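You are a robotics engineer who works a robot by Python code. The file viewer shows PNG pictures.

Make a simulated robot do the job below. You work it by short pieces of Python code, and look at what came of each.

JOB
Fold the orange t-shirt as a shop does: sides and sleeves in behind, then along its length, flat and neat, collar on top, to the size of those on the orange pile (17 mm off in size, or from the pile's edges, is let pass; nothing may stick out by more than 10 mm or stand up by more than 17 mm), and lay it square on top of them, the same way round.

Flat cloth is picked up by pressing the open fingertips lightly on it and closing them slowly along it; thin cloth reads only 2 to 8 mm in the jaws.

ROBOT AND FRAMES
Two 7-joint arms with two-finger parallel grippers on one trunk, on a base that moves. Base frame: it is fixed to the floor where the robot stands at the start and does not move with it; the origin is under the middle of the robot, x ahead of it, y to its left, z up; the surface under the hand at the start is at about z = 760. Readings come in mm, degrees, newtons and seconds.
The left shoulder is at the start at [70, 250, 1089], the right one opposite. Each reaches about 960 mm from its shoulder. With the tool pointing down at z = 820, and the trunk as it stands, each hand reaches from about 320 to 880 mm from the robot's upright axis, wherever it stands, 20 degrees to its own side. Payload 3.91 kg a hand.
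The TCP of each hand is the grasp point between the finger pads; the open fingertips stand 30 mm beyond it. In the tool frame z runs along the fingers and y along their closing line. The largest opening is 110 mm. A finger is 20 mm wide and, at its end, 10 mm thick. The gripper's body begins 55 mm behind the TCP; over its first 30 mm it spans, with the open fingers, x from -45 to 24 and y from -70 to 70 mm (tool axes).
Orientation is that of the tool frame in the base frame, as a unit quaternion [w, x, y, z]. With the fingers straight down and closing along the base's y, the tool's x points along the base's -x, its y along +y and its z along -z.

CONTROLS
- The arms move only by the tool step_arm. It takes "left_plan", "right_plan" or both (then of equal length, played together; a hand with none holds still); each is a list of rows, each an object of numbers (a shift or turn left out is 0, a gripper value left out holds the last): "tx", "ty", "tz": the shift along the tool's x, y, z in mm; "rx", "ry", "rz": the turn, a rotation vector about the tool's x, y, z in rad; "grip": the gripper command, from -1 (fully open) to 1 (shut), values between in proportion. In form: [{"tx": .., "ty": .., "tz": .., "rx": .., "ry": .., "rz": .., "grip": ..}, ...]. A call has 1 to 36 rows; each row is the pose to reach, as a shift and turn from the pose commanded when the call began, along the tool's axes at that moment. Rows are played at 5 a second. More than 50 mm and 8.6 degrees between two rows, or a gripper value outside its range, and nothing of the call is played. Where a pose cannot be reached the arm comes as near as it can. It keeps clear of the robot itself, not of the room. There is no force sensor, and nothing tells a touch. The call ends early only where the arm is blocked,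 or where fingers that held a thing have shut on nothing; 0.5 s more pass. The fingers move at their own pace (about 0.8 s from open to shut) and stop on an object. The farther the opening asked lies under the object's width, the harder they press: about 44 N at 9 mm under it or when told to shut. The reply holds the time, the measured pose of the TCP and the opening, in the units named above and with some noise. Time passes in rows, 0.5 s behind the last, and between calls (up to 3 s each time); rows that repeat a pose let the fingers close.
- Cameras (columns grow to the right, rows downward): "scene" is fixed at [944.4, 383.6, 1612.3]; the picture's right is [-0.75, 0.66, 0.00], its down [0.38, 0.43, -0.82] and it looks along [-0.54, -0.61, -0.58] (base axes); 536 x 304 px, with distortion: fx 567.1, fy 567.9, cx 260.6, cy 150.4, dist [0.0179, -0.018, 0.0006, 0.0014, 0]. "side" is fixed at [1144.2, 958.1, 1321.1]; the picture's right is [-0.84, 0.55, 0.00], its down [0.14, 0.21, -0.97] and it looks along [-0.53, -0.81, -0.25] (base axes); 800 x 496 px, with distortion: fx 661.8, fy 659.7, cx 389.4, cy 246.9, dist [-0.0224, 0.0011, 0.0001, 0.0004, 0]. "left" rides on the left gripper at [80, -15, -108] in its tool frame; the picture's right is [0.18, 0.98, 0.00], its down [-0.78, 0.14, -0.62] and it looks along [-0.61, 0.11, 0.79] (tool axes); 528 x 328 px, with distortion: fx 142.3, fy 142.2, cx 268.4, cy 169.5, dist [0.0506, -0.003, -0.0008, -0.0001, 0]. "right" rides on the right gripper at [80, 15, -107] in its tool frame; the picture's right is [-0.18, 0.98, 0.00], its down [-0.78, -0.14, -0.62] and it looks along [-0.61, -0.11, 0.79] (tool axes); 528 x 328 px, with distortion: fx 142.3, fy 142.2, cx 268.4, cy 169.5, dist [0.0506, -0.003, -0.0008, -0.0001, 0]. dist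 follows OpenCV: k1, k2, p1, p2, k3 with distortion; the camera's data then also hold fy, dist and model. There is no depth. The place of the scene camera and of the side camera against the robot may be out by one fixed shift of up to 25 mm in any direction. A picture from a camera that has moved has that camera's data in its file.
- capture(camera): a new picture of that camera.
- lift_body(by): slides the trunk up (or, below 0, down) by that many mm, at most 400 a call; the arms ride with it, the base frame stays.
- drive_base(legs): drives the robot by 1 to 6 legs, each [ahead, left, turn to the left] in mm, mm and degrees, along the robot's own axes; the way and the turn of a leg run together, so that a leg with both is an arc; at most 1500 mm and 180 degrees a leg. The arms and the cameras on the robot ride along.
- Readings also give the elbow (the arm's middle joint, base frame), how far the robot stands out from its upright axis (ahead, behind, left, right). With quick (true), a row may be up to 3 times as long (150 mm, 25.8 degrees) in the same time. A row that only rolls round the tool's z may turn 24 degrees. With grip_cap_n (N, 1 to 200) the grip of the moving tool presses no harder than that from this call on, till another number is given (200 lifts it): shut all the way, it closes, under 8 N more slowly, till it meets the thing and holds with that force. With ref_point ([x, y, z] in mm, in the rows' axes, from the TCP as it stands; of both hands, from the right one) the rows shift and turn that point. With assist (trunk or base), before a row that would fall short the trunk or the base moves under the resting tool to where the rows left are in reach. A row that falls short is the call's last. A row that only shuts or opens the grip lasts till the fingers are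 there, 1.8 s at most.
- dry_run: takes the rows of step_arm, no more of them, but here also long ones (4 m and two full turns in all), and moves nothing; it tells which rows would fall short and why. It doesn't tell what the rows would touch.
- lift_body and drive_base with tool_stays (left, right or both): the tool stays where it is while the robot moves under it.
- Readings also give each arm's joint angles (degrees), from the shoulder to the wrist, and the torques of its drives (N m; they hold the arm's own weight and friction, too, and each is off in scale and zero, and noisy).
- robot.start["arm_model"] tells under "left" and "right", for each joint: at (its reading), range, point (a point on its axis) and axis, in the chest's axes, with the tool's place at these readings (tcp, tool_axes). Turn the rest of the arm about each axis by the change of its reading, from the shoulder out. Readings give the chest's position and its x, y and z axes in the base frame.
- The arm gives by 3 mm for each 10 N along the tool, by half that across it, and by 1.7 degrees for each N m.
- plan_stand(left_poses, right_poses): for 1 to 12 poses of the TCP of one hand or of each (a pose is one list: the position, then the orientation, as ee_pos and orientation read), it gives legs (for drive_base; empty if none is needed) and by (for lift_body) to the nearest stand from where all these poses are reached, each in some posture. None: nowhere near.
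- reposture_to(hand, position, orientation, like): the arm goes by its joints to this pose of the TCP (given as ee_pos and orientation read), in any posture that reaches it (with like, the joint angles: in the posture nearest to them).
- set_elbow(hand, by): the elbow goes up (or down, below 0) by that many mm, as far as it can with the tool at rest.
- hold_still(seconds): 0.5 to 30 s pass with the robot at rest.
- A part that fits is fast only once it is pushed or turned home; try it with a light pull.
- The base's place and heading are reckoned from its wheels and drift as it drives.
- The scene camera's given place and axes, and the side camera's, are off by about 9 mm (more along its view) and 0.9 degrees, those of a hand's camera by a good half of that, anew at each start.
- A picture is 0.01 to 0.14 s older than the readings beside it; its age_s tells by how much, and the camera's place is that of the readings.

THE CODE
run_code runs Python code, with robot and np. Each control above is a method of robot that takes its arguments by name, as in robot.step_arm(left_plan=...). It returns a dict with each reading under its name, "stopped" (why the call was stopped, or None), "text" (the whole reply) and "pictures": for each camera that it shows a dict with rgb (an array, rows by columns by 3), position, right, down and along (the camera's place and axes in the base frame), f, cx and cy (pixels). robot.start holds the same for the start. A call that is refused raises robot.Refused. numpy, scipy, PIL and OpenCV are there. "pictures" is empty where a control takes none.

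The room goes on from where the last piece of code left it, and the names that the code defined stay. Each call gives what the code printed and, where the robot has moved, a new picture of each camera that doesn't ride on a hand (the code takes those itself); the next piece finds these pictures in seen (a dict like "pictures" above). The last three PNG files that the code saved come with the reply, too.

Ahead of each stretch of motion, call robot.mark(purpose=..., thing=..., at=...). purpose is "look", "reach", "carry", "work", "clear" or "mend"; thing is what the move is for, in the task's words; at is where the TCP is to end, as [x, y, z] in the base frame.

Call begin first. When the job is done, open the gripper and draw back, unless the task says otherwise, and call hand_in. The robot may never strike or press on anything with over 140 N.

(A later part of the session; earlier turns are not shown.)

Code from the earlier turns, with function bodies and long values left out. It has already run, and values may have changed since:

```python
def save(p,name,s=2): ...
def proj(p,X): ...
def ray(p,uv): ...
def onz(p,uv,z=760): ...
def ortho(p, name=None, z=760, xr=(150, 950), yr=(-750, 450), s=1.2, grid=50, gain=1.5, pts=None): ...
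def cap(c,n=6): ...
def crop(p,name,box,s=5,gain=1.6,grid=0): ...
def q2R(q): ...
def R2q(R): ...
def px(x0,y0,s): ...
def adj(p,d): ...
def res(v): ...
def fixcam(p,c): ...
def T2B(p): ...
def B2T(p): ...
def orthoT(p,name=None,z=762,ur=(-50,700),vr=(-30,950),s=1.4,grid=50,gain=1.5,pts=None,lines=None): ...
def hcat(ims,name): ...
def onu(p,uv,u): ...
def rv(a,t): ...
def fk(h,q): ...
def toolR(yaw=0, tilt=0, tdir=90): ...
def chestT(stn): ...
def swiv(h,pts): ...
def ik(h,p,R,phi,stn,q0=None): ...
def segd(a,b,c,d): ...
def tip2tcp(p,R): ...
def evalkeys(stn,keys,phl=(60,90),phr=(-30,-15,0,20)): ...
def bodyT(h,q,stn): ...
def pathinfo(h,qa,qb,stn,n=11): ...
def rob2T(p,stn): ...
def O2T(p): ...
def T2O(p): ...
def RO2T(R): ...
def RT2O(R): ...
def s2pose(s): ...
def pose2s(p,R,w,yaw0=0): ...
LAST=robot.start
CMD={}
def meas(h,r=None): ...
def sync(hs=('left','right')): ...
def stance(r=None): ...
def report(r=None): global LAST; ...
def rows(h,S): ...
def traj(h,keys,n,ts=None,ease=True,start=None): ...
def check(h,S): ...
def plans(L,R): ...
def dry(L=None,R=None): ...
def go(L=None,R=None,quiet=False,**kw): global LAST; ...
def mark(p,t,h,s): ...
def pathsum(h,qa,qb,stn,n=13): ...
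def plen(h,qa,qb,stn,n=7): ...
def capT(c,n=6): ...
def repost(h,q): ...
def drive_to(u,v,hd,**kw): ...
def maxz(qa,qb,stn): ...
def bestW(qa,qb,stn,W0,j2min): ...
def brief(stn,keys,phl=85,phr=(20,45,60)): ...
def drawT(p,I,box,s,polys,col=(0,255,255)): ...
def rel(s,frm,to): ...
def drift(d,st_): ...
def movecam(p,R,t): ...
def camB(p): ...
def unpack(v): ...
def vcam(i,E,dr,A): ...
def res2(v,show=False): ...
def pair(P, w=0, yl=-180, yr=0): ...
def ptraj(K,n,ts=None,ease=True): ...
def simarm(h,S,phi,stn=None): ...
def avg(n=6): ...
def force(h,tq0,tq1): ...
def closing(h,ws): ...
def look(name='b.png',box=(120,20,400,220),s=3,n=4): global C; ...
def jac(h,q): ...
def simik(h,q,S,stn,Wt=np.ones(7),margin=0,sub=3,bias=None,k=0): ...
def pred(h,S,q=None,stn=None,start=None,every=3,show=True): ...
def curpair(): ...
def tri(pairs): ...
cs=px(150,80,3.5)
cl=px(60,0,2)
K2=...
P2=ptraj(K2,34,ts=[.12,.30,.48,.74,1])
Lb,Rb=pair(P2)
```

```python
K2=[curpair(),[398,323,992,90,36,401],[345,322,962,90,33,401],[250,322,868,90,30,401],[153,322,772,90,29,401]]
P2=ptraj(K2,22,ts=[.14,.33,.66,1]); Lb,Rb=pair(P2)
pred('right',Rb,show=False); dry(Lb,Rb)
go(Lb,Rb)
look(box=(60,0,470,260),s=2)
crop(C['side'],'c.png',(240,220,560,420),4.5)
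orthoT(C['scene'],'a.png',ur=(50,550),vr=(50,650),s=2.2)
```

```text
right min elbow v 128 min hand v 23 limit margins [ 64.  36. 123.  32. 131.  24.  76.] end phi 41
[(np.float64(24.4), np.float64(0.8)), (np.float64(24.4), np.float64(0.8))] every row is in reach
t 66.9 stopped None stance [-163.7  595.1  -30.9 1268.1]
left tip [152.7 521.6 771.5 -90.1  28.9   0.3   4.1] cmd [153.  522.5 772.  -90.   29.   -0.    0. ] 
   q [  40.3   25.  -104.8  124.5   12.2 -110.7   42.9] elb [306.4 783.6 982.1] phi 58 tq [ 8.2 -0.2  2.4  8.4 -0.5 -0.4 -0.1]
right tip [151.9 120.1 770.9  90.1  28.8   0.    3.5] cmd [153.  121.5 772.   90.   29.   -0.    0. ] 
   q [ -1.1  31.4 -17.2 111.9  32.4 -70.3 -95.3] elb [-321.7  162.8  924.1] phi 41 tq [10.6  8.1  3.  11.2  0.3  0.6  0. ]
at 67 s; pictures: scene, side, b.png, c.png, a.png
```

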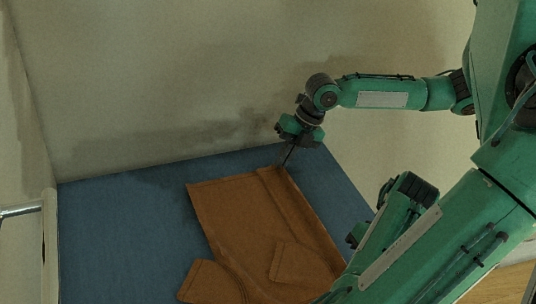

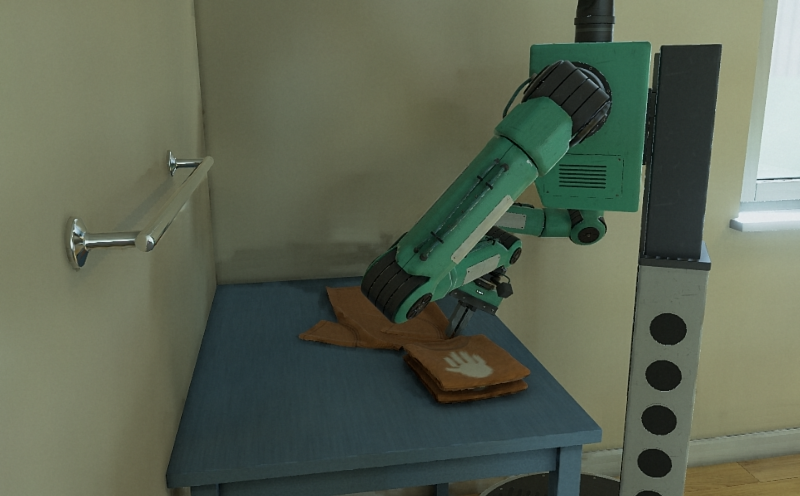

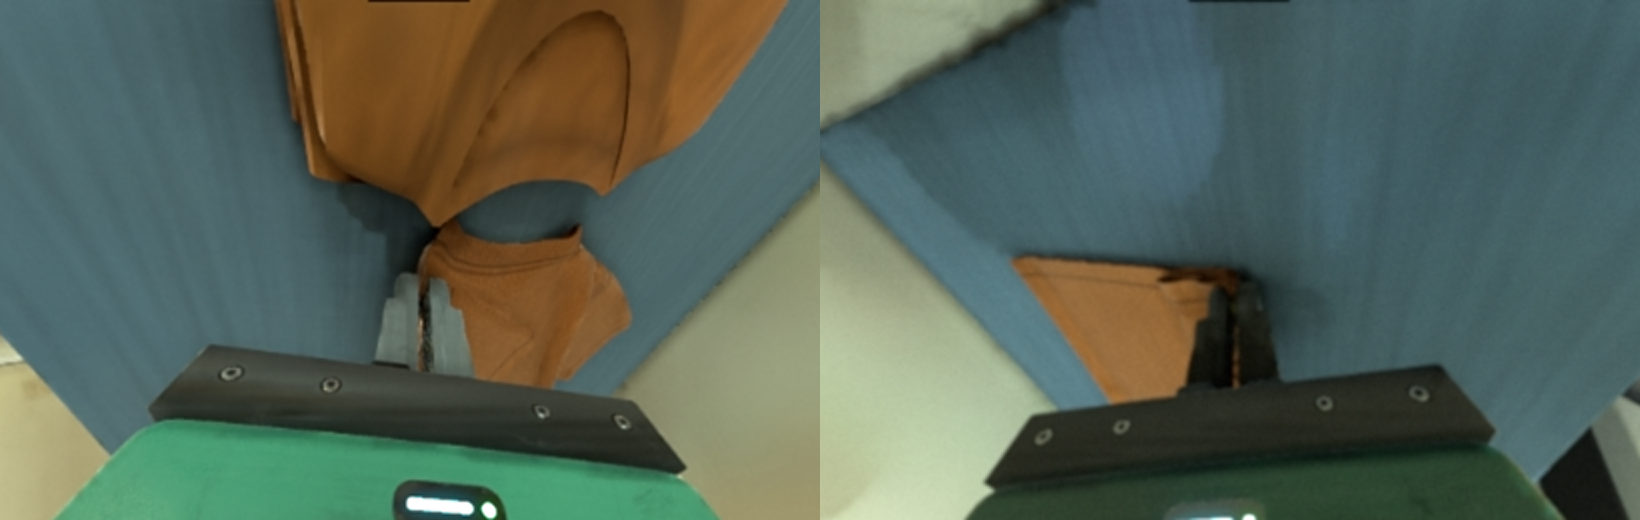

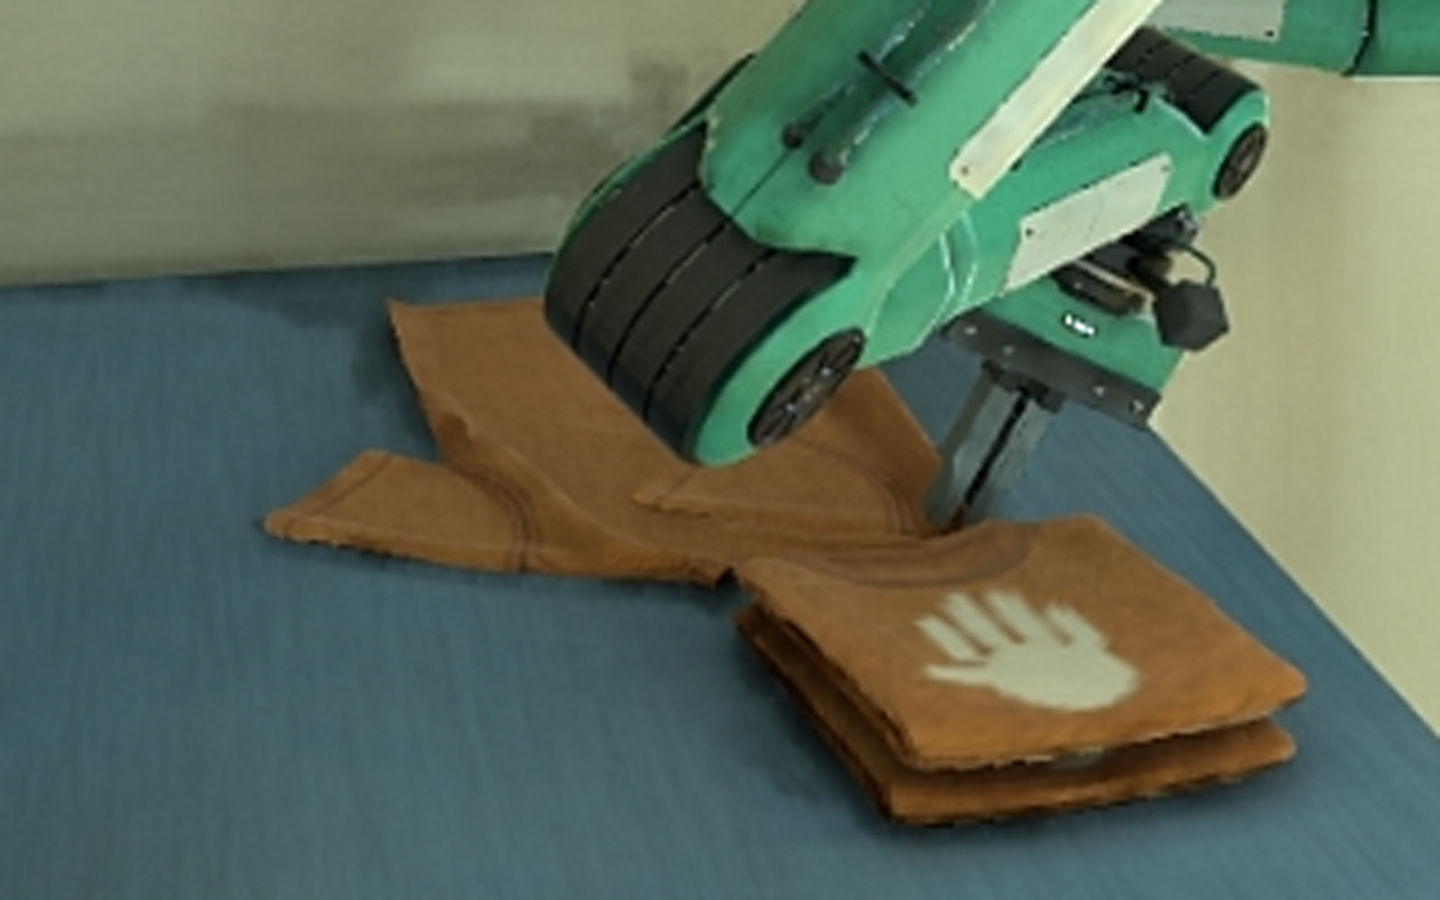

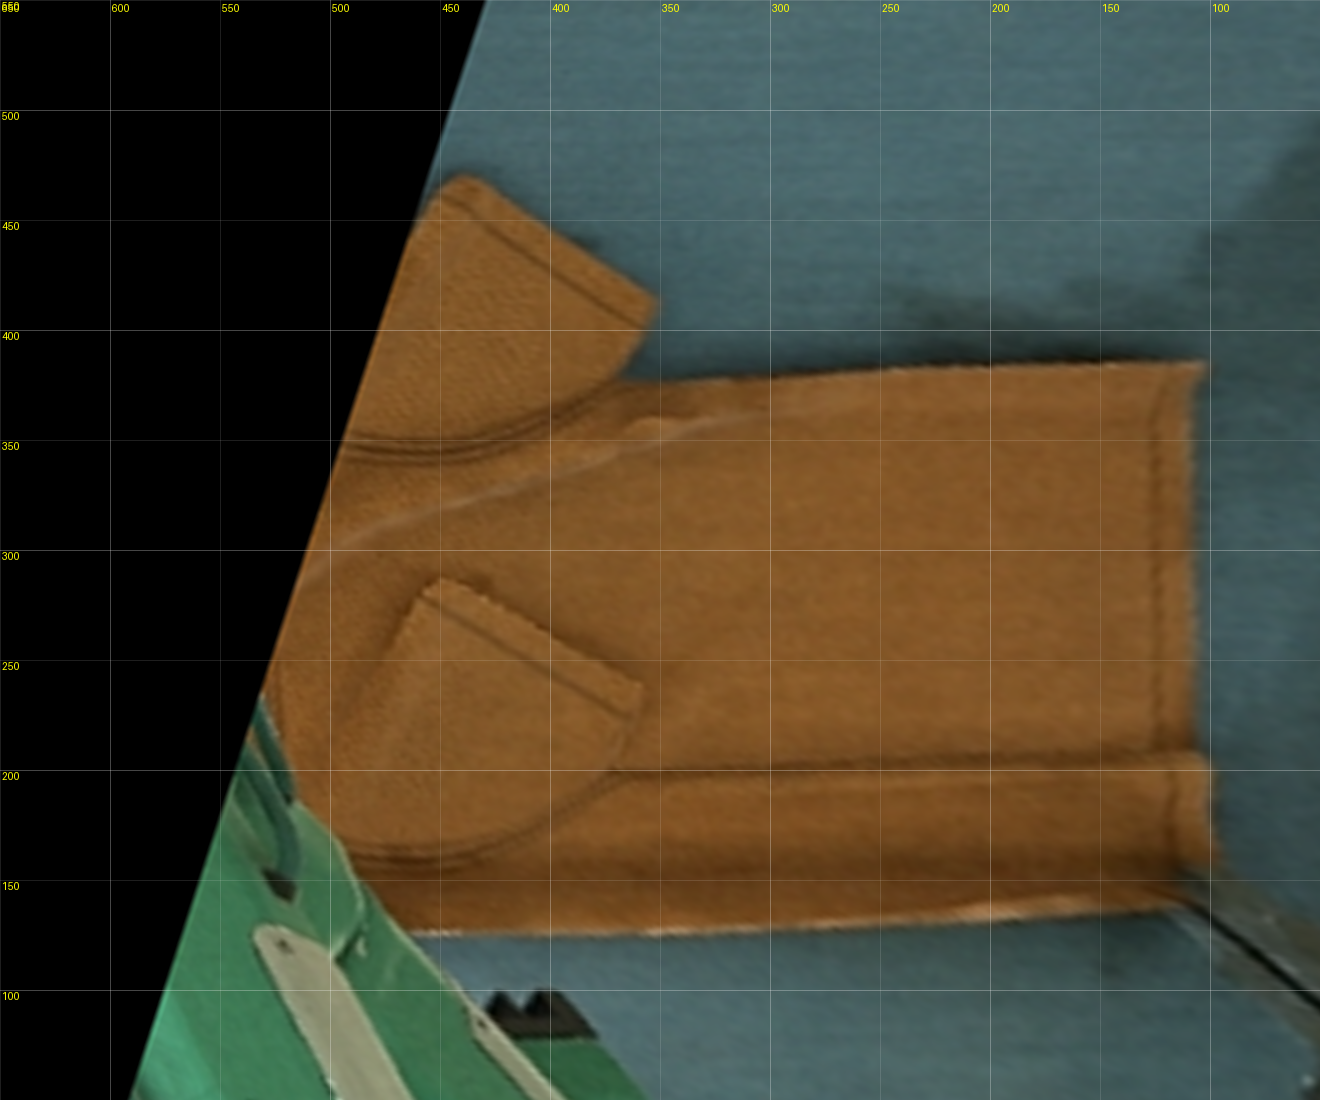

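```python
def rel_rows(h,ln):
    s=CMD[h]; k=[[151,s[1],770,s[3],ln,0,0],[150,s[1],774,s[3],ln,0,22],[135,s[1],776,s[3],ln,0,26],[112,s[1],790,s[3],ln-2,0,30]]
    return np.r_[traj(h,k[:1],3),traj(h,k[1:],7,ts=[.4,.7,1],start=k[0],ease=False)]
L1=rel_rows('left',40); R1=rel_rows('right',42)
L2=traj('left',[[125,518,835,-90,30,0,36],[300,475,850,-90,12,0,36],[452,440,800,-90,0,0,36]],18,ts=[.2,.6,1],start=L1[-1])
R2=traj('right',[[125,122,830,90,32,0,36],[260,124,842,90,12,0,36],[372,124,800,90,0,0,36]],18,ts=[.2,.6,1],start=R1[-1])
L=np.r_[L1,L2];R=np.r_[R1,R2]
pred('right',R); pred('left',L); dry(L,R)
```

```text
r 0 [152. 122. 771.  90.  33.  -0.] [ -3.  32. -16. 112.  33. -65. -97.] phi 41 elb [-337.  169.  925.] gv 25
r 3 [151. 122. 772.  90.  42.   0.] [  -9.   32.  -13.  112.   36.  -53. -101.] phi 43 elb [-365.  183.  928.] gv 25
r 6 [143. 122. 775.  90.  42.   0.] [ -10.   33.  -13.  114.   36.  -53. -100.] phi 44 elb [-373.  182.  932.] gv 25
r 9 [112. 122. 790.  90.  40.   0.] [-14.  36. -10. 118.  37. -55. -99.] phi 48 elb [-399.  176.  947.] gv 25
r 12 [117. 122. 818.  90.  36.   0.] [ -9.  37. -11. 121.  37. -65. -95.] phi 47 elb [-379.  159.  947.] gv 25
r 15 [144. 122. 835.  90.  27.   0.] [  2.  35. -16. 120.  36. -80. -91.] phi 43 elb [-320.  136.  939.] gv 26
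r 18 [224. 124. 841.  90.  16.   0.] [ 21.  27. -26. 106.  34. -95. -89.] phi 36 elb [-194.  124.  937.] gv 27
r 21 [292. 124. 838.  90.   8.   0.] [  33.   19.  -32.   89.   33. -100.  -89.] phi 34 elb [-100.  129.  958.] gv 27
r 24 [342. 124. 819.  90.   3.   0.] [ 41.  12. -35.  73.  31. -99. -92.] phi 33 elb [-38. 144. 982.] gv 27
r 27 [372. 124. 800.  90.   0.   0.] [ 45.   8. -37.  61.  30. -96. -94.] phi 33 elb [  -0.  158. 1001.] gv 27
right min elbow v 124 min hand v 25 limit margins [ 52.  31. 110.  22. 127.  15.  71.] end phi 33
l 0 [152. 522. 771. -90.  32.  -0.] [  40.   24. -106.  124.   10. -113.   44.] phi 57 elb [303. 775. 979.] gv 456
l 3 [151. 522. 772. -90.  40.   0.] [  40.   20. -110.  121.    4. -119.   45.] phi 56 elb [293. 756. 971.] gv 456
l 6 [143. 522. 775. -90.  40.   0.] [  39.   20. -111.  122.    4. -120.   46.] phi 54 elb [289. 752. 968.] gv 456
l 9 [112. 522. 790. -90.  38.   0.] [  37.   17. -110.  124.    4. -124.   47.] phi 49 elb [273. 741. 956.] gv 456
l 12 [117. 521. 822. -90.  33.   0.] [  38.   19. -105.  129.   10. -125.   45.] phi 50 elb [284. 746. 964.] gv 454
l 15 [148. 512. 841. -90.  26.   0.] [  41.   24.  -96.  132.   19. -119.   40.] phi 55 elb [309. 770. 985.] gv 446
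l 18 [252. 486. 849. -90.  16.   0.] [  47.   34.  -83.  125.   37. -103.   26.] phi 67 elb [ 350.  818. 1038.] gv 420
l 21 [343. 465. 845. -90.   8.   0.] [ 52.  37. -76. 111.  50. -93.  11.] phi 71 elb [ 367.  830. 1066.] gv 399
l 24 [410. 449. 822. -90.   3.   0.] [ 53.  35. -74.  96.  57. -87.  -1.] phi 72 elb [ 372.  817. 1071.] gv 383
l 27 [452. 440. 800. -90.   0.   0.] [ 54.  32. -73.  85.  61. -84. -10.] phi 72 elb [ 372.  798. 1069.] gv 374
left min elbow v 741 min hand v 374 limit margins [103.  40.  36.  12. 103. -10. 125.] end phi 72
[(np.float64(41.3), np.float64(4.6)), (np.float64(31.2), np.float64(5.4))] every row is in reach
at 67 s; pictures: scene, side
```

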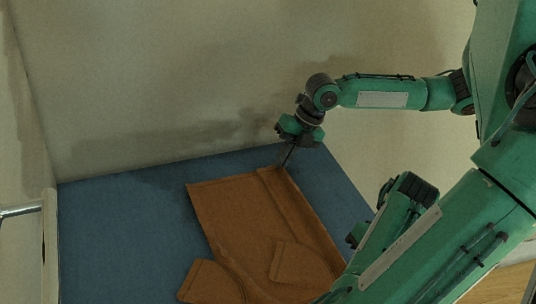

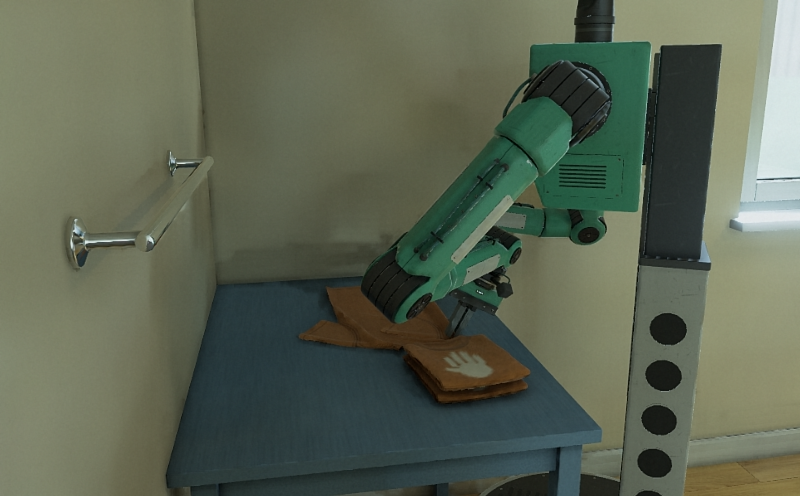

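```python
for s in (L[3],L[9],L[12],[120,521,800,-90,30,0,0],[135,521,825,-90,18,0,0]):
    p,R_=s2pose(s); q0=np.array(LAST['left_joint angles']); print(np.round(s))
    for phi in (20,40,58,75,90,105):
        q,ok,Pp=ik('left',p,R_,phi,stance(),q0); print('   ',phi,ok,q.round(),Pp[3].round())
```

```text
[151. 522. 772. -90.  40.   0.  10.]
    20 True [   7.   23.  -78.  121.  -28. -112.   11.] [143. 865. 896.]
    40 False [  24.   25.  -95.  122.  -12. -115.   28.] [234. 826. 930.]
    58 False [  41.   22. -112.  122.    5. -115.   47.] [303. 761. 980.]
    75 True [  54.   13. -125.  121.   20. -115.   64.] [ 333.  678. 1031.]
    90 True [  64.    5. -135.  121.   32. -109.   77.] [ 340.  611. 1082.]
    105 True [  72.   -4. -143.  121.   41. -101.   89.] [ 325.  545. 1133.]
[112. 522. 790. -90.  38.   0.  30.]
    20 False [   8.   22.  -83.  124.  -27. -115.   13.] [142. 856. 894.]
    40 False [  25.   24.  -98.  125.  -10. -115.   31.] [236. 818. 930.]
    58 False [  46.   17. -117.  125.   13. -115.   56.] [313. 720. 994.]
    75 False [  58.    7. -129.  124.   29. -115.   73.] [ 326.  630. 1046.]
    90 True [  66.   -2. -136.  124.   39. -110.   85.] [ 321.  567. 1094.]
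    105 True [  74.  -11. -143.  124.   48. -100.   95.] [ 297.  505. 1149.]
[117. 521. 822. -90.  33.   0.  35.]
    20 False [   6.   22.  -76.  130.  -24. -115.    7.] [131. 864. 892.]
    40 False [  25.   26.  -93.  131.   -5. -115.   28.] [241. 828. 935.]
    58 False [  48.   19. -113.  131.   18. -115.   54.] [ 326.  729. 1007.]
    75 False [  59.   10. -123.  129.   32. -115.   70.] [ 342.  648. 1059.]
    90 True [  69.    2. -131.  129.   41. -108.   82.] [ 344.  586. 1114.]
    105 True [  78.   -7. -138.  129.   49.  -98.   92.] [ 325.  525. 1175.]
[120 521 800 -90  30   0   0]
    20 False [   7.   22.  -76.  128.  -18. -115.   10.] [140. 860. 894.]
    40 False [  26.   25.  -93.  128.   -1. -115.   30.] [243. 821. 935.]
    58 False [  44.   20. -110.  128.   17. -115.   51.] [313. 744. 991.]
    75 True [  57.   13. -122.  128.   29. -111.   66.] [ 344.  671. 1048.]
    90 True [  68.    5. -131.  128.   39. -103.   78.] [ 351.  606. 1107.]
    105 True [  77.   -4. -139.  128.   46.  -94.   89.] [ 336.  543. 1165.]
[135 521 825 -90  18   0   0]
    20 False [   4.   22.  -62.  133.   -4. -115.    2.] [127. 867. 892.]
    40 False [  24.   27.  -80.  133.   13. -115.   24.] [241. 838. 937.]
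    58 True [  42.   27.  -96.  133.   26. -111.   41.] [318. 791. 995.]
    75 True [  58.   24. -111.  133.   36. -103.   56.] [ 368.  736. 1063.]
    90 True [  70.   18. -123.  133.   42.  -94.   67.] [ 389.  679. 1129.]
    105 True [  81.    9. -132.  133.   47.  -84.   77.] [ 387.  618. 1195.]
at 67 s; pictures: none, as the robot has not moved
```

```python
r=robot.set_elbow(hand='left',by=125); report(r)
pred('left',L,show=False); dry(L,R)
mark('clear','orange t-shirt, first side fold','right',R1[-1])
go(L1,R1,quiet=True)
mark('reach','orange t-shirt, second sleeve and hem corner','right',R2[-1])
go(L2,R2)
look(box=(60,0,470,260),s=2)
crop(C['side'],'c.png',(240,220,560,420),4.5)
orthoT(C['scene'],'a.png',ur=(50,550),vr=(50,650),s=2.2)
```

```text
t 68.3 stopped None stance [-163.7  595.1  -30.9 1268.4]
left tip [152.8 520.9 771.6 -90.1  29.    0.2   4.1] cmd [153.  522.5 772.  -90.   29.   -0.    0. ] 
   q [  67.6   10.4 -132.2  124.4   34.3  -97.8   73.1] elb [ 366.1  639.4 1105.9] phi 93 tq [11.6 -0.6  2.9  7.2 -0.2 -0.6 -0. ]
right tip [151.7 119.6 770.5  90.1  28.9   0.1   3.5] cmd [153.  121.5 772.   90.   29.   -0.    0. ] 
   q [ -1.1  31.4 -17.2 111.9  32.4 -70.2 -95.4] elb [-321.7  162.8  924.1] phi 41 tq [ 9.9  8.2  3.4 11.   0.3  0.7  0. ]
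left min elbow v 594 min hand v 373 limit margins [86. 25. 12. 12. 81.  2. 92.] end phi 106
[(np.float64(41.3), np.float64(4.6)), (np.float64(31.2), np.float64(5.4))] every row is in reach
t 75.5 stopped None stance [-163.7  595.1  -30.9 1267.8]
left tip [452.  439.3 799.  -90.2  -0.1   0.1  36.2] cmd [452. 440. 800. -90.   0.   0.  36.] 
   q [  79.1   31.8 -111.3   85.8   81.5  -62.6   -1.6] elb [ 420.1  768.2 1194.9] phi 105 tq [18.3  1.8  6.2  2.1 -0.3 -0.2  0. ]
right tip [371.2 122.6 798.7  90.1  -0.1  -0.2  35.7] cmd [372. 124. 800.  90.   0.   0.  36.] 
   q [ 45.    8.4 -37.3  61.9  30.6 -96.2 -93.3] elb [ -1.2 154.8 998. ] phi 33 tq [29.2 -1.8  2.5 10.2  0.5  0.1 -0. ]
at 75 s; pictures: scene, side, b.png, c.png, a.png
```

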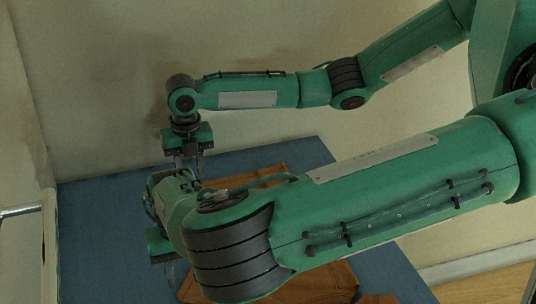

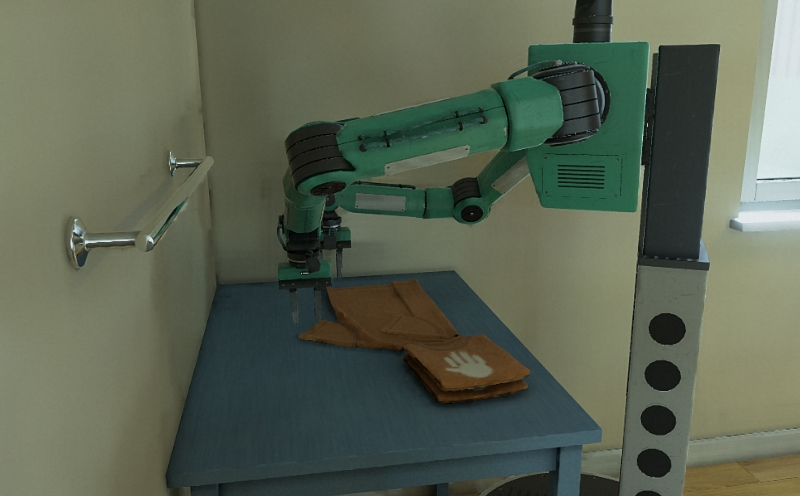

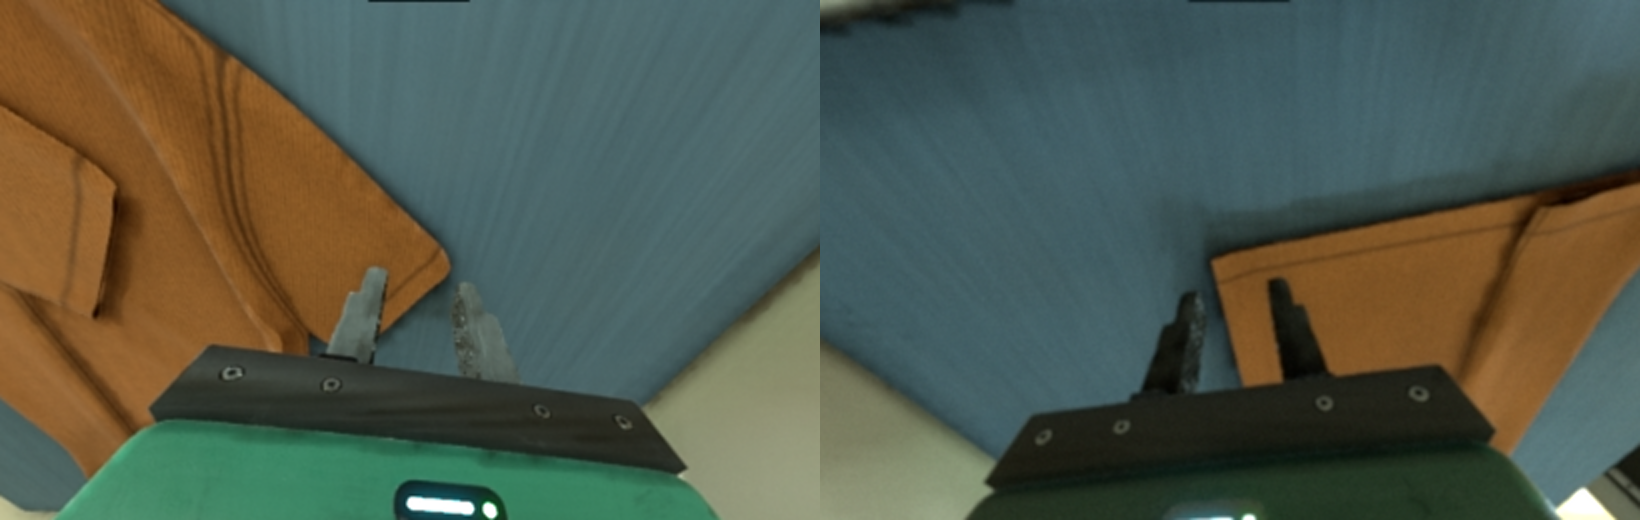

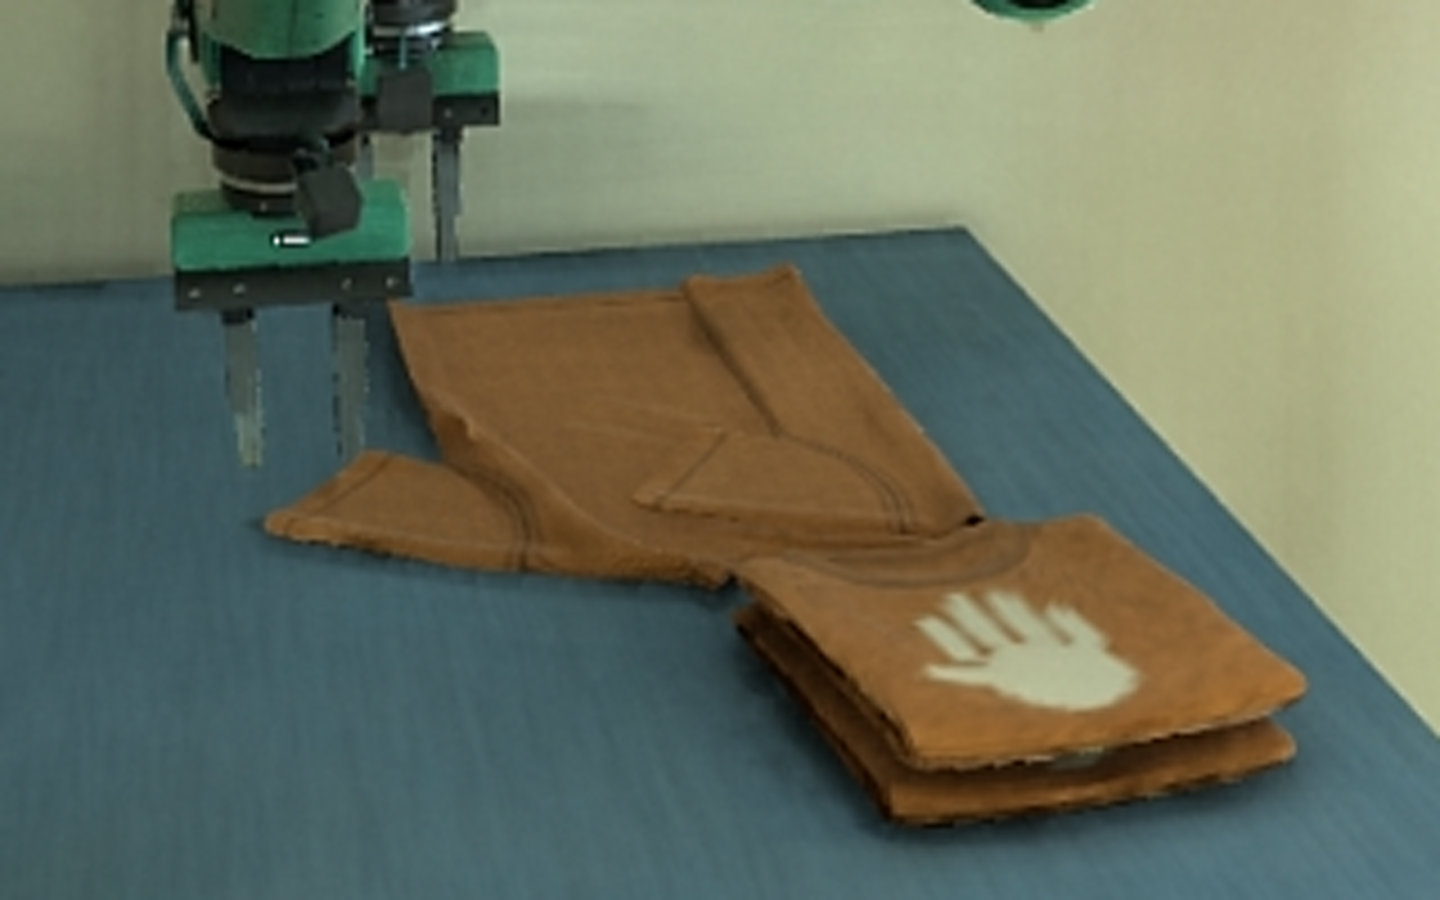

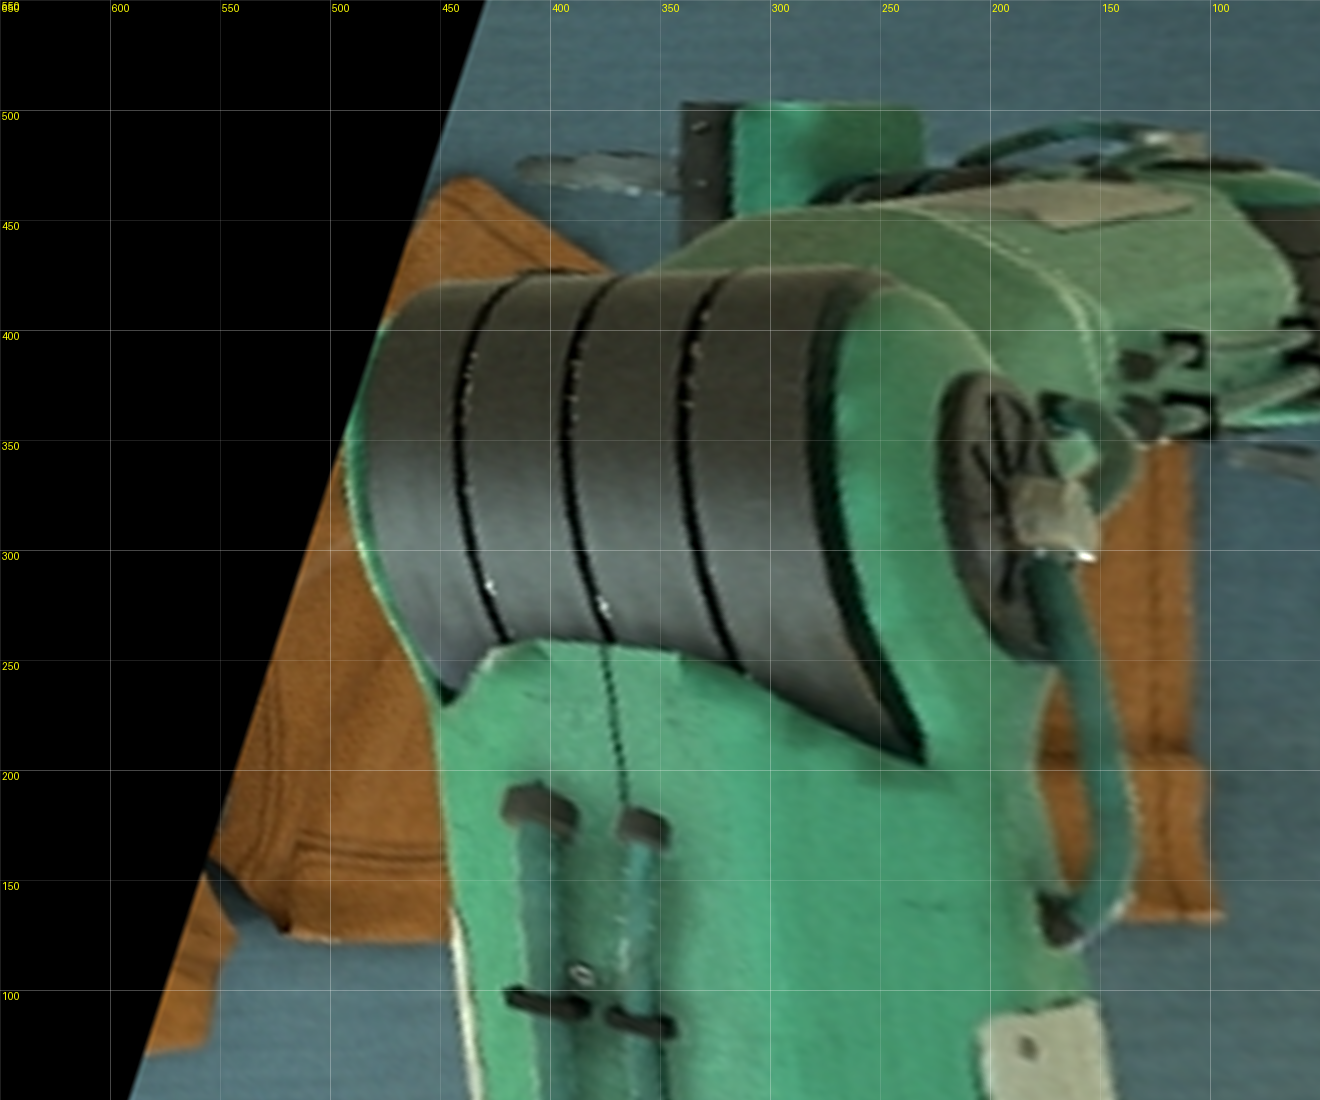

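```python
C6=C
hcat([orthoT(C['left'],z=763,ur=(100,500),vr=(280,580),s=2.6,grid=20,pts=[CMD['left']]),orthoT(C['right'],z=763,ur=(100,500),vr=(60,360),s=2.6,grid=20,pts=[CMD['right']])],'a.png')
orthoT(C['side'],'b.png',z=763,ur=(80,500),vr=(50,600),s=2.6,grid=20)
```

```text
at 75 s; pictures: a.png, b.png
```

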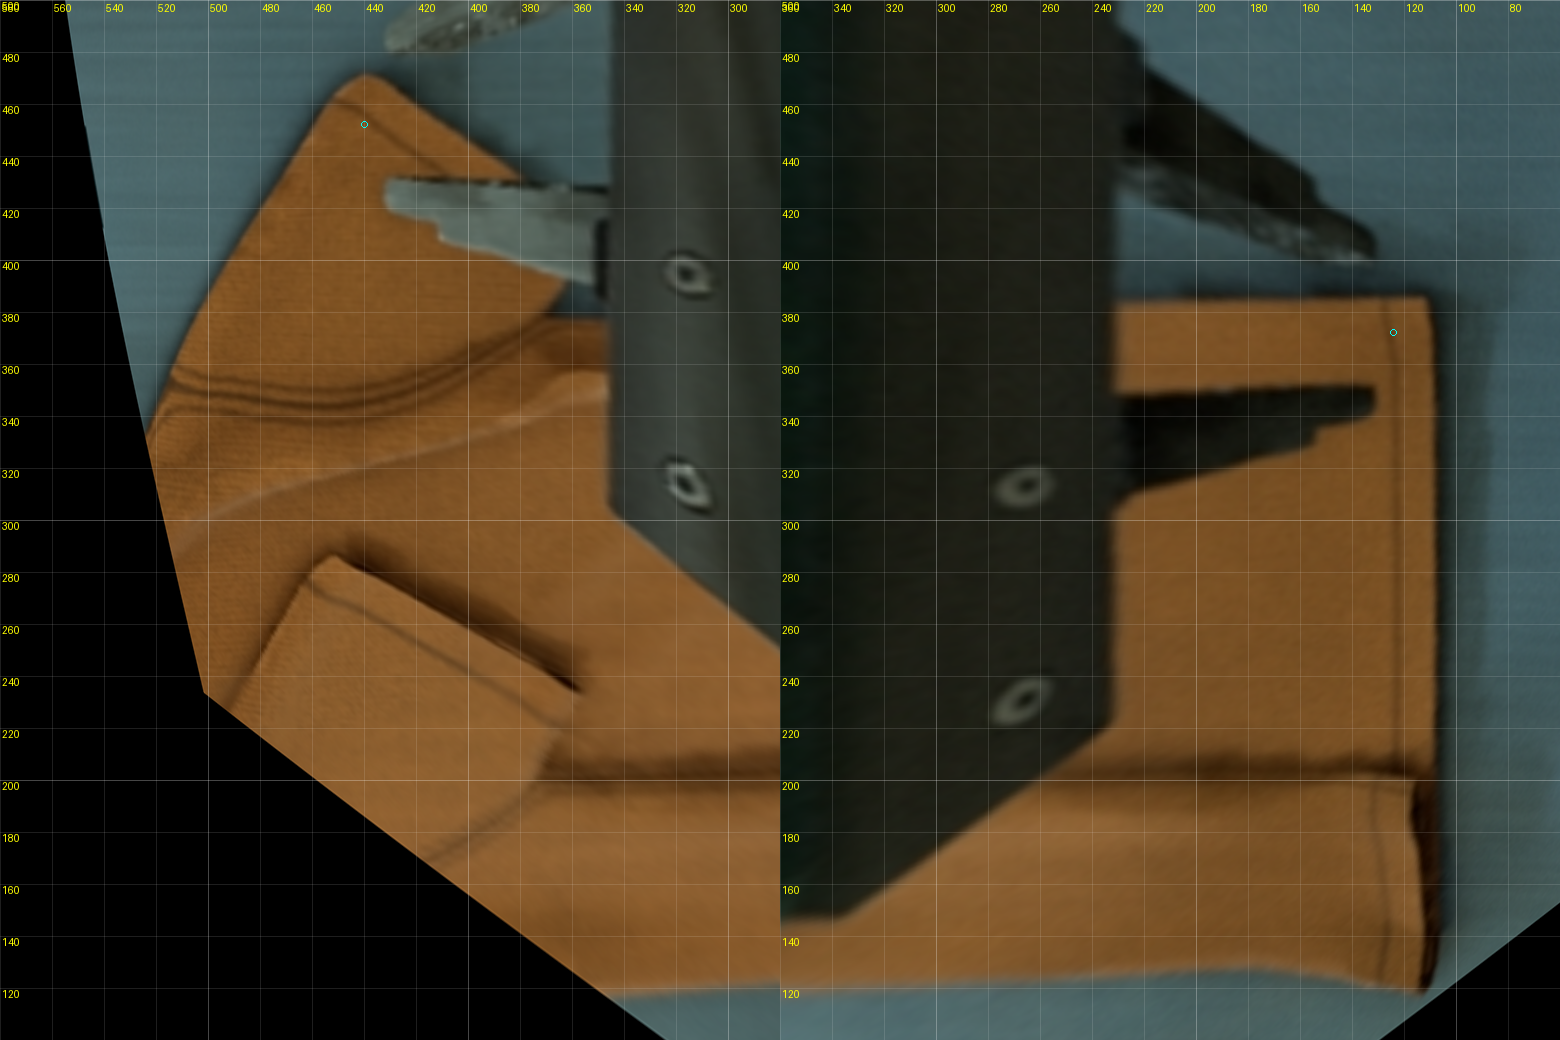

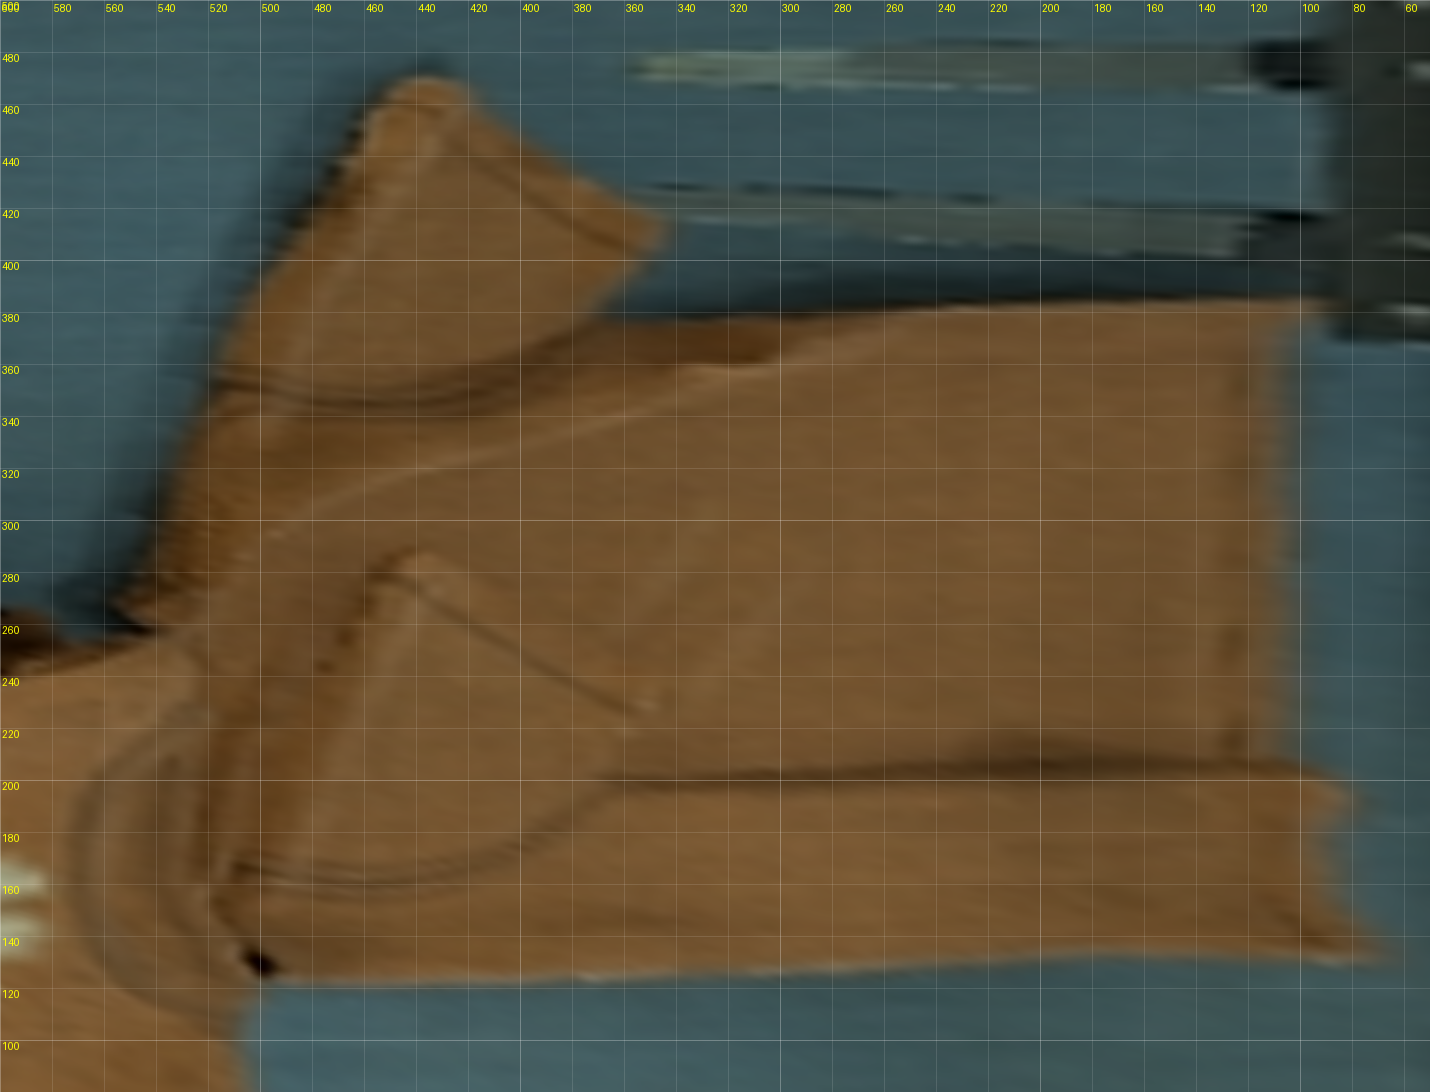

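```python
TQ0={h:np.array(LAST[h+'_joint torques']) for h in('left','right')}
L=traj('left',[[459,441,772,-90,0,0,34],[459.5,441,759.5,-90,0,0,34]],7,ts=[.55,1]); R=traj('right',[[373.5,126,772,90,0,0,34],[374,126,759.5,90,0,0,34]],7,ts=[.55,1])
pred('right',R,show=False)
go(L,R)
for h in('left','right'): print(h,force(h,TQ0[h],LAST[h+'_joint torques']))
look()
```

```text
right min elbow v 156 min hand v 27 limit margins [110.  30. 109.  54. 133.  19.  77.] end phi 33
t 77.1 stopped None stance [-163.7  595.1  -30.9 1269.2]
left tip [459.6 440.9 763.1 -90.2  -0.2   0.1  33.3] cmd [459.5 441.  759.5 -90.    0.    0.   34. ] 
   q [  75.8   29.9 -112.    80.3   81.4  -59.7   -4.4] elb [ 414.8  757.2 1175.1] phi 106 tq [14.1 -0.3  3.6  1.2 -0.5  0.   0. ]
right tip [373.1 123.9 762.8  90.1  -0.1  -0.3  35.7] cmd [374.  126.  759.5  90.    0.    0.   34. ] 
   q [ 44.5   6.9 -38.2  56.   29.8 -90.9 -94.6] elb [  3.2 165.4 996. ] phi 33 tq [24.2 -3.   0.8  7.5  0.6  0.4  0. ]
left [-1.5  4.3 11.7]
right [-2.6 -1.2  9.6]
at 77 s; pictures: scene, side, b.png
```

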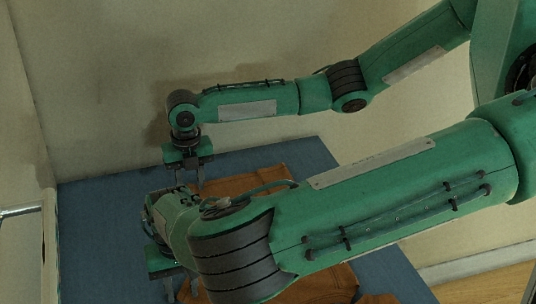

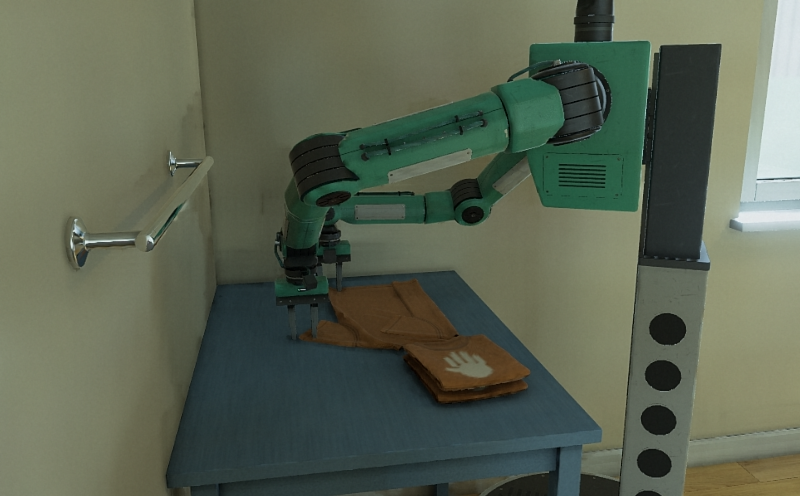

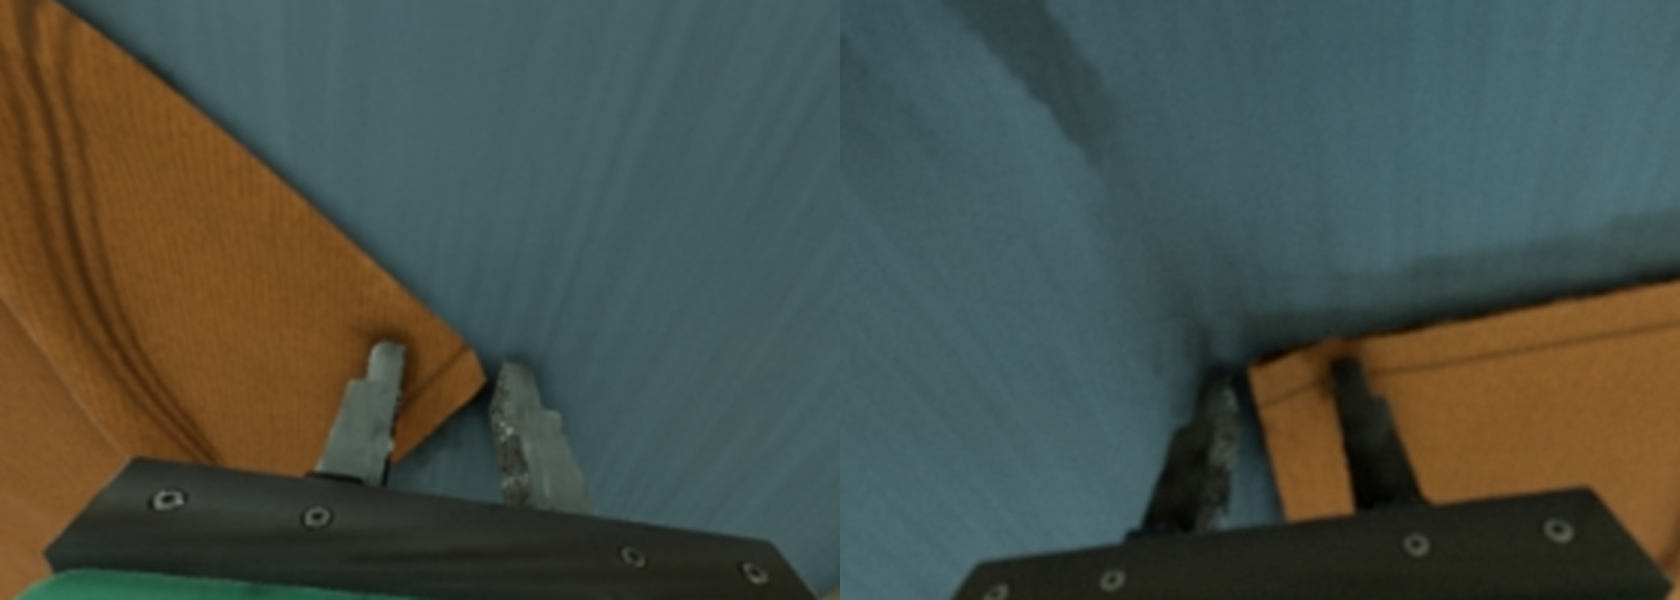

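```python
ws=[27,20,13,0]
go(closing('left',ws),closing('right',ws))
look()
crop(C['side'],'c.png',(240,220,560,420),4.5)
hcat([orthoT(C['left'],z=763,ur=(100,500),vr=(280,580),s=2.6,grid=20,pts=[CMD['left']]),orthoT(C['right'],z=763,ur=(100,500),vr=(60,360),s=2.6,grid=20,pts=[CMD['right']])],'a.png')
```

```text
t 83.7 stopped None stance [-163.7  595.1  -30.9 1268.9]
left tip [459.3 439.7 763.3 -89.9  -0.2   0.3   2.3] cmd [459.5 441.  759.5 -90.    0.    0.    0. ] 
   q [  75.7   29.7 -111.8   80.    81.5  -60.    -4.2] elb [ 414.5  754.9 1174.1] phi 106 tq [15.1  2.9  2.8  1.4 -0.6 -0.1  0.1]
right tip [373.7 124.6 762.9  89.9  -0.2  -0.1   2.6] cmd [374.  126.  759.5  90.    0.    0.    0. ] 
   q [ 44.7   6.8 -38.2  55.6  29.9 -90.9 -94.7] elb [  3.9 165.8 997. ] phi 33 tq [23.5 -2.1  1.2  8.   0.5  0.4  0. ]
at 84 s; pictures: scene, side, b.png, c.png, a.png
```

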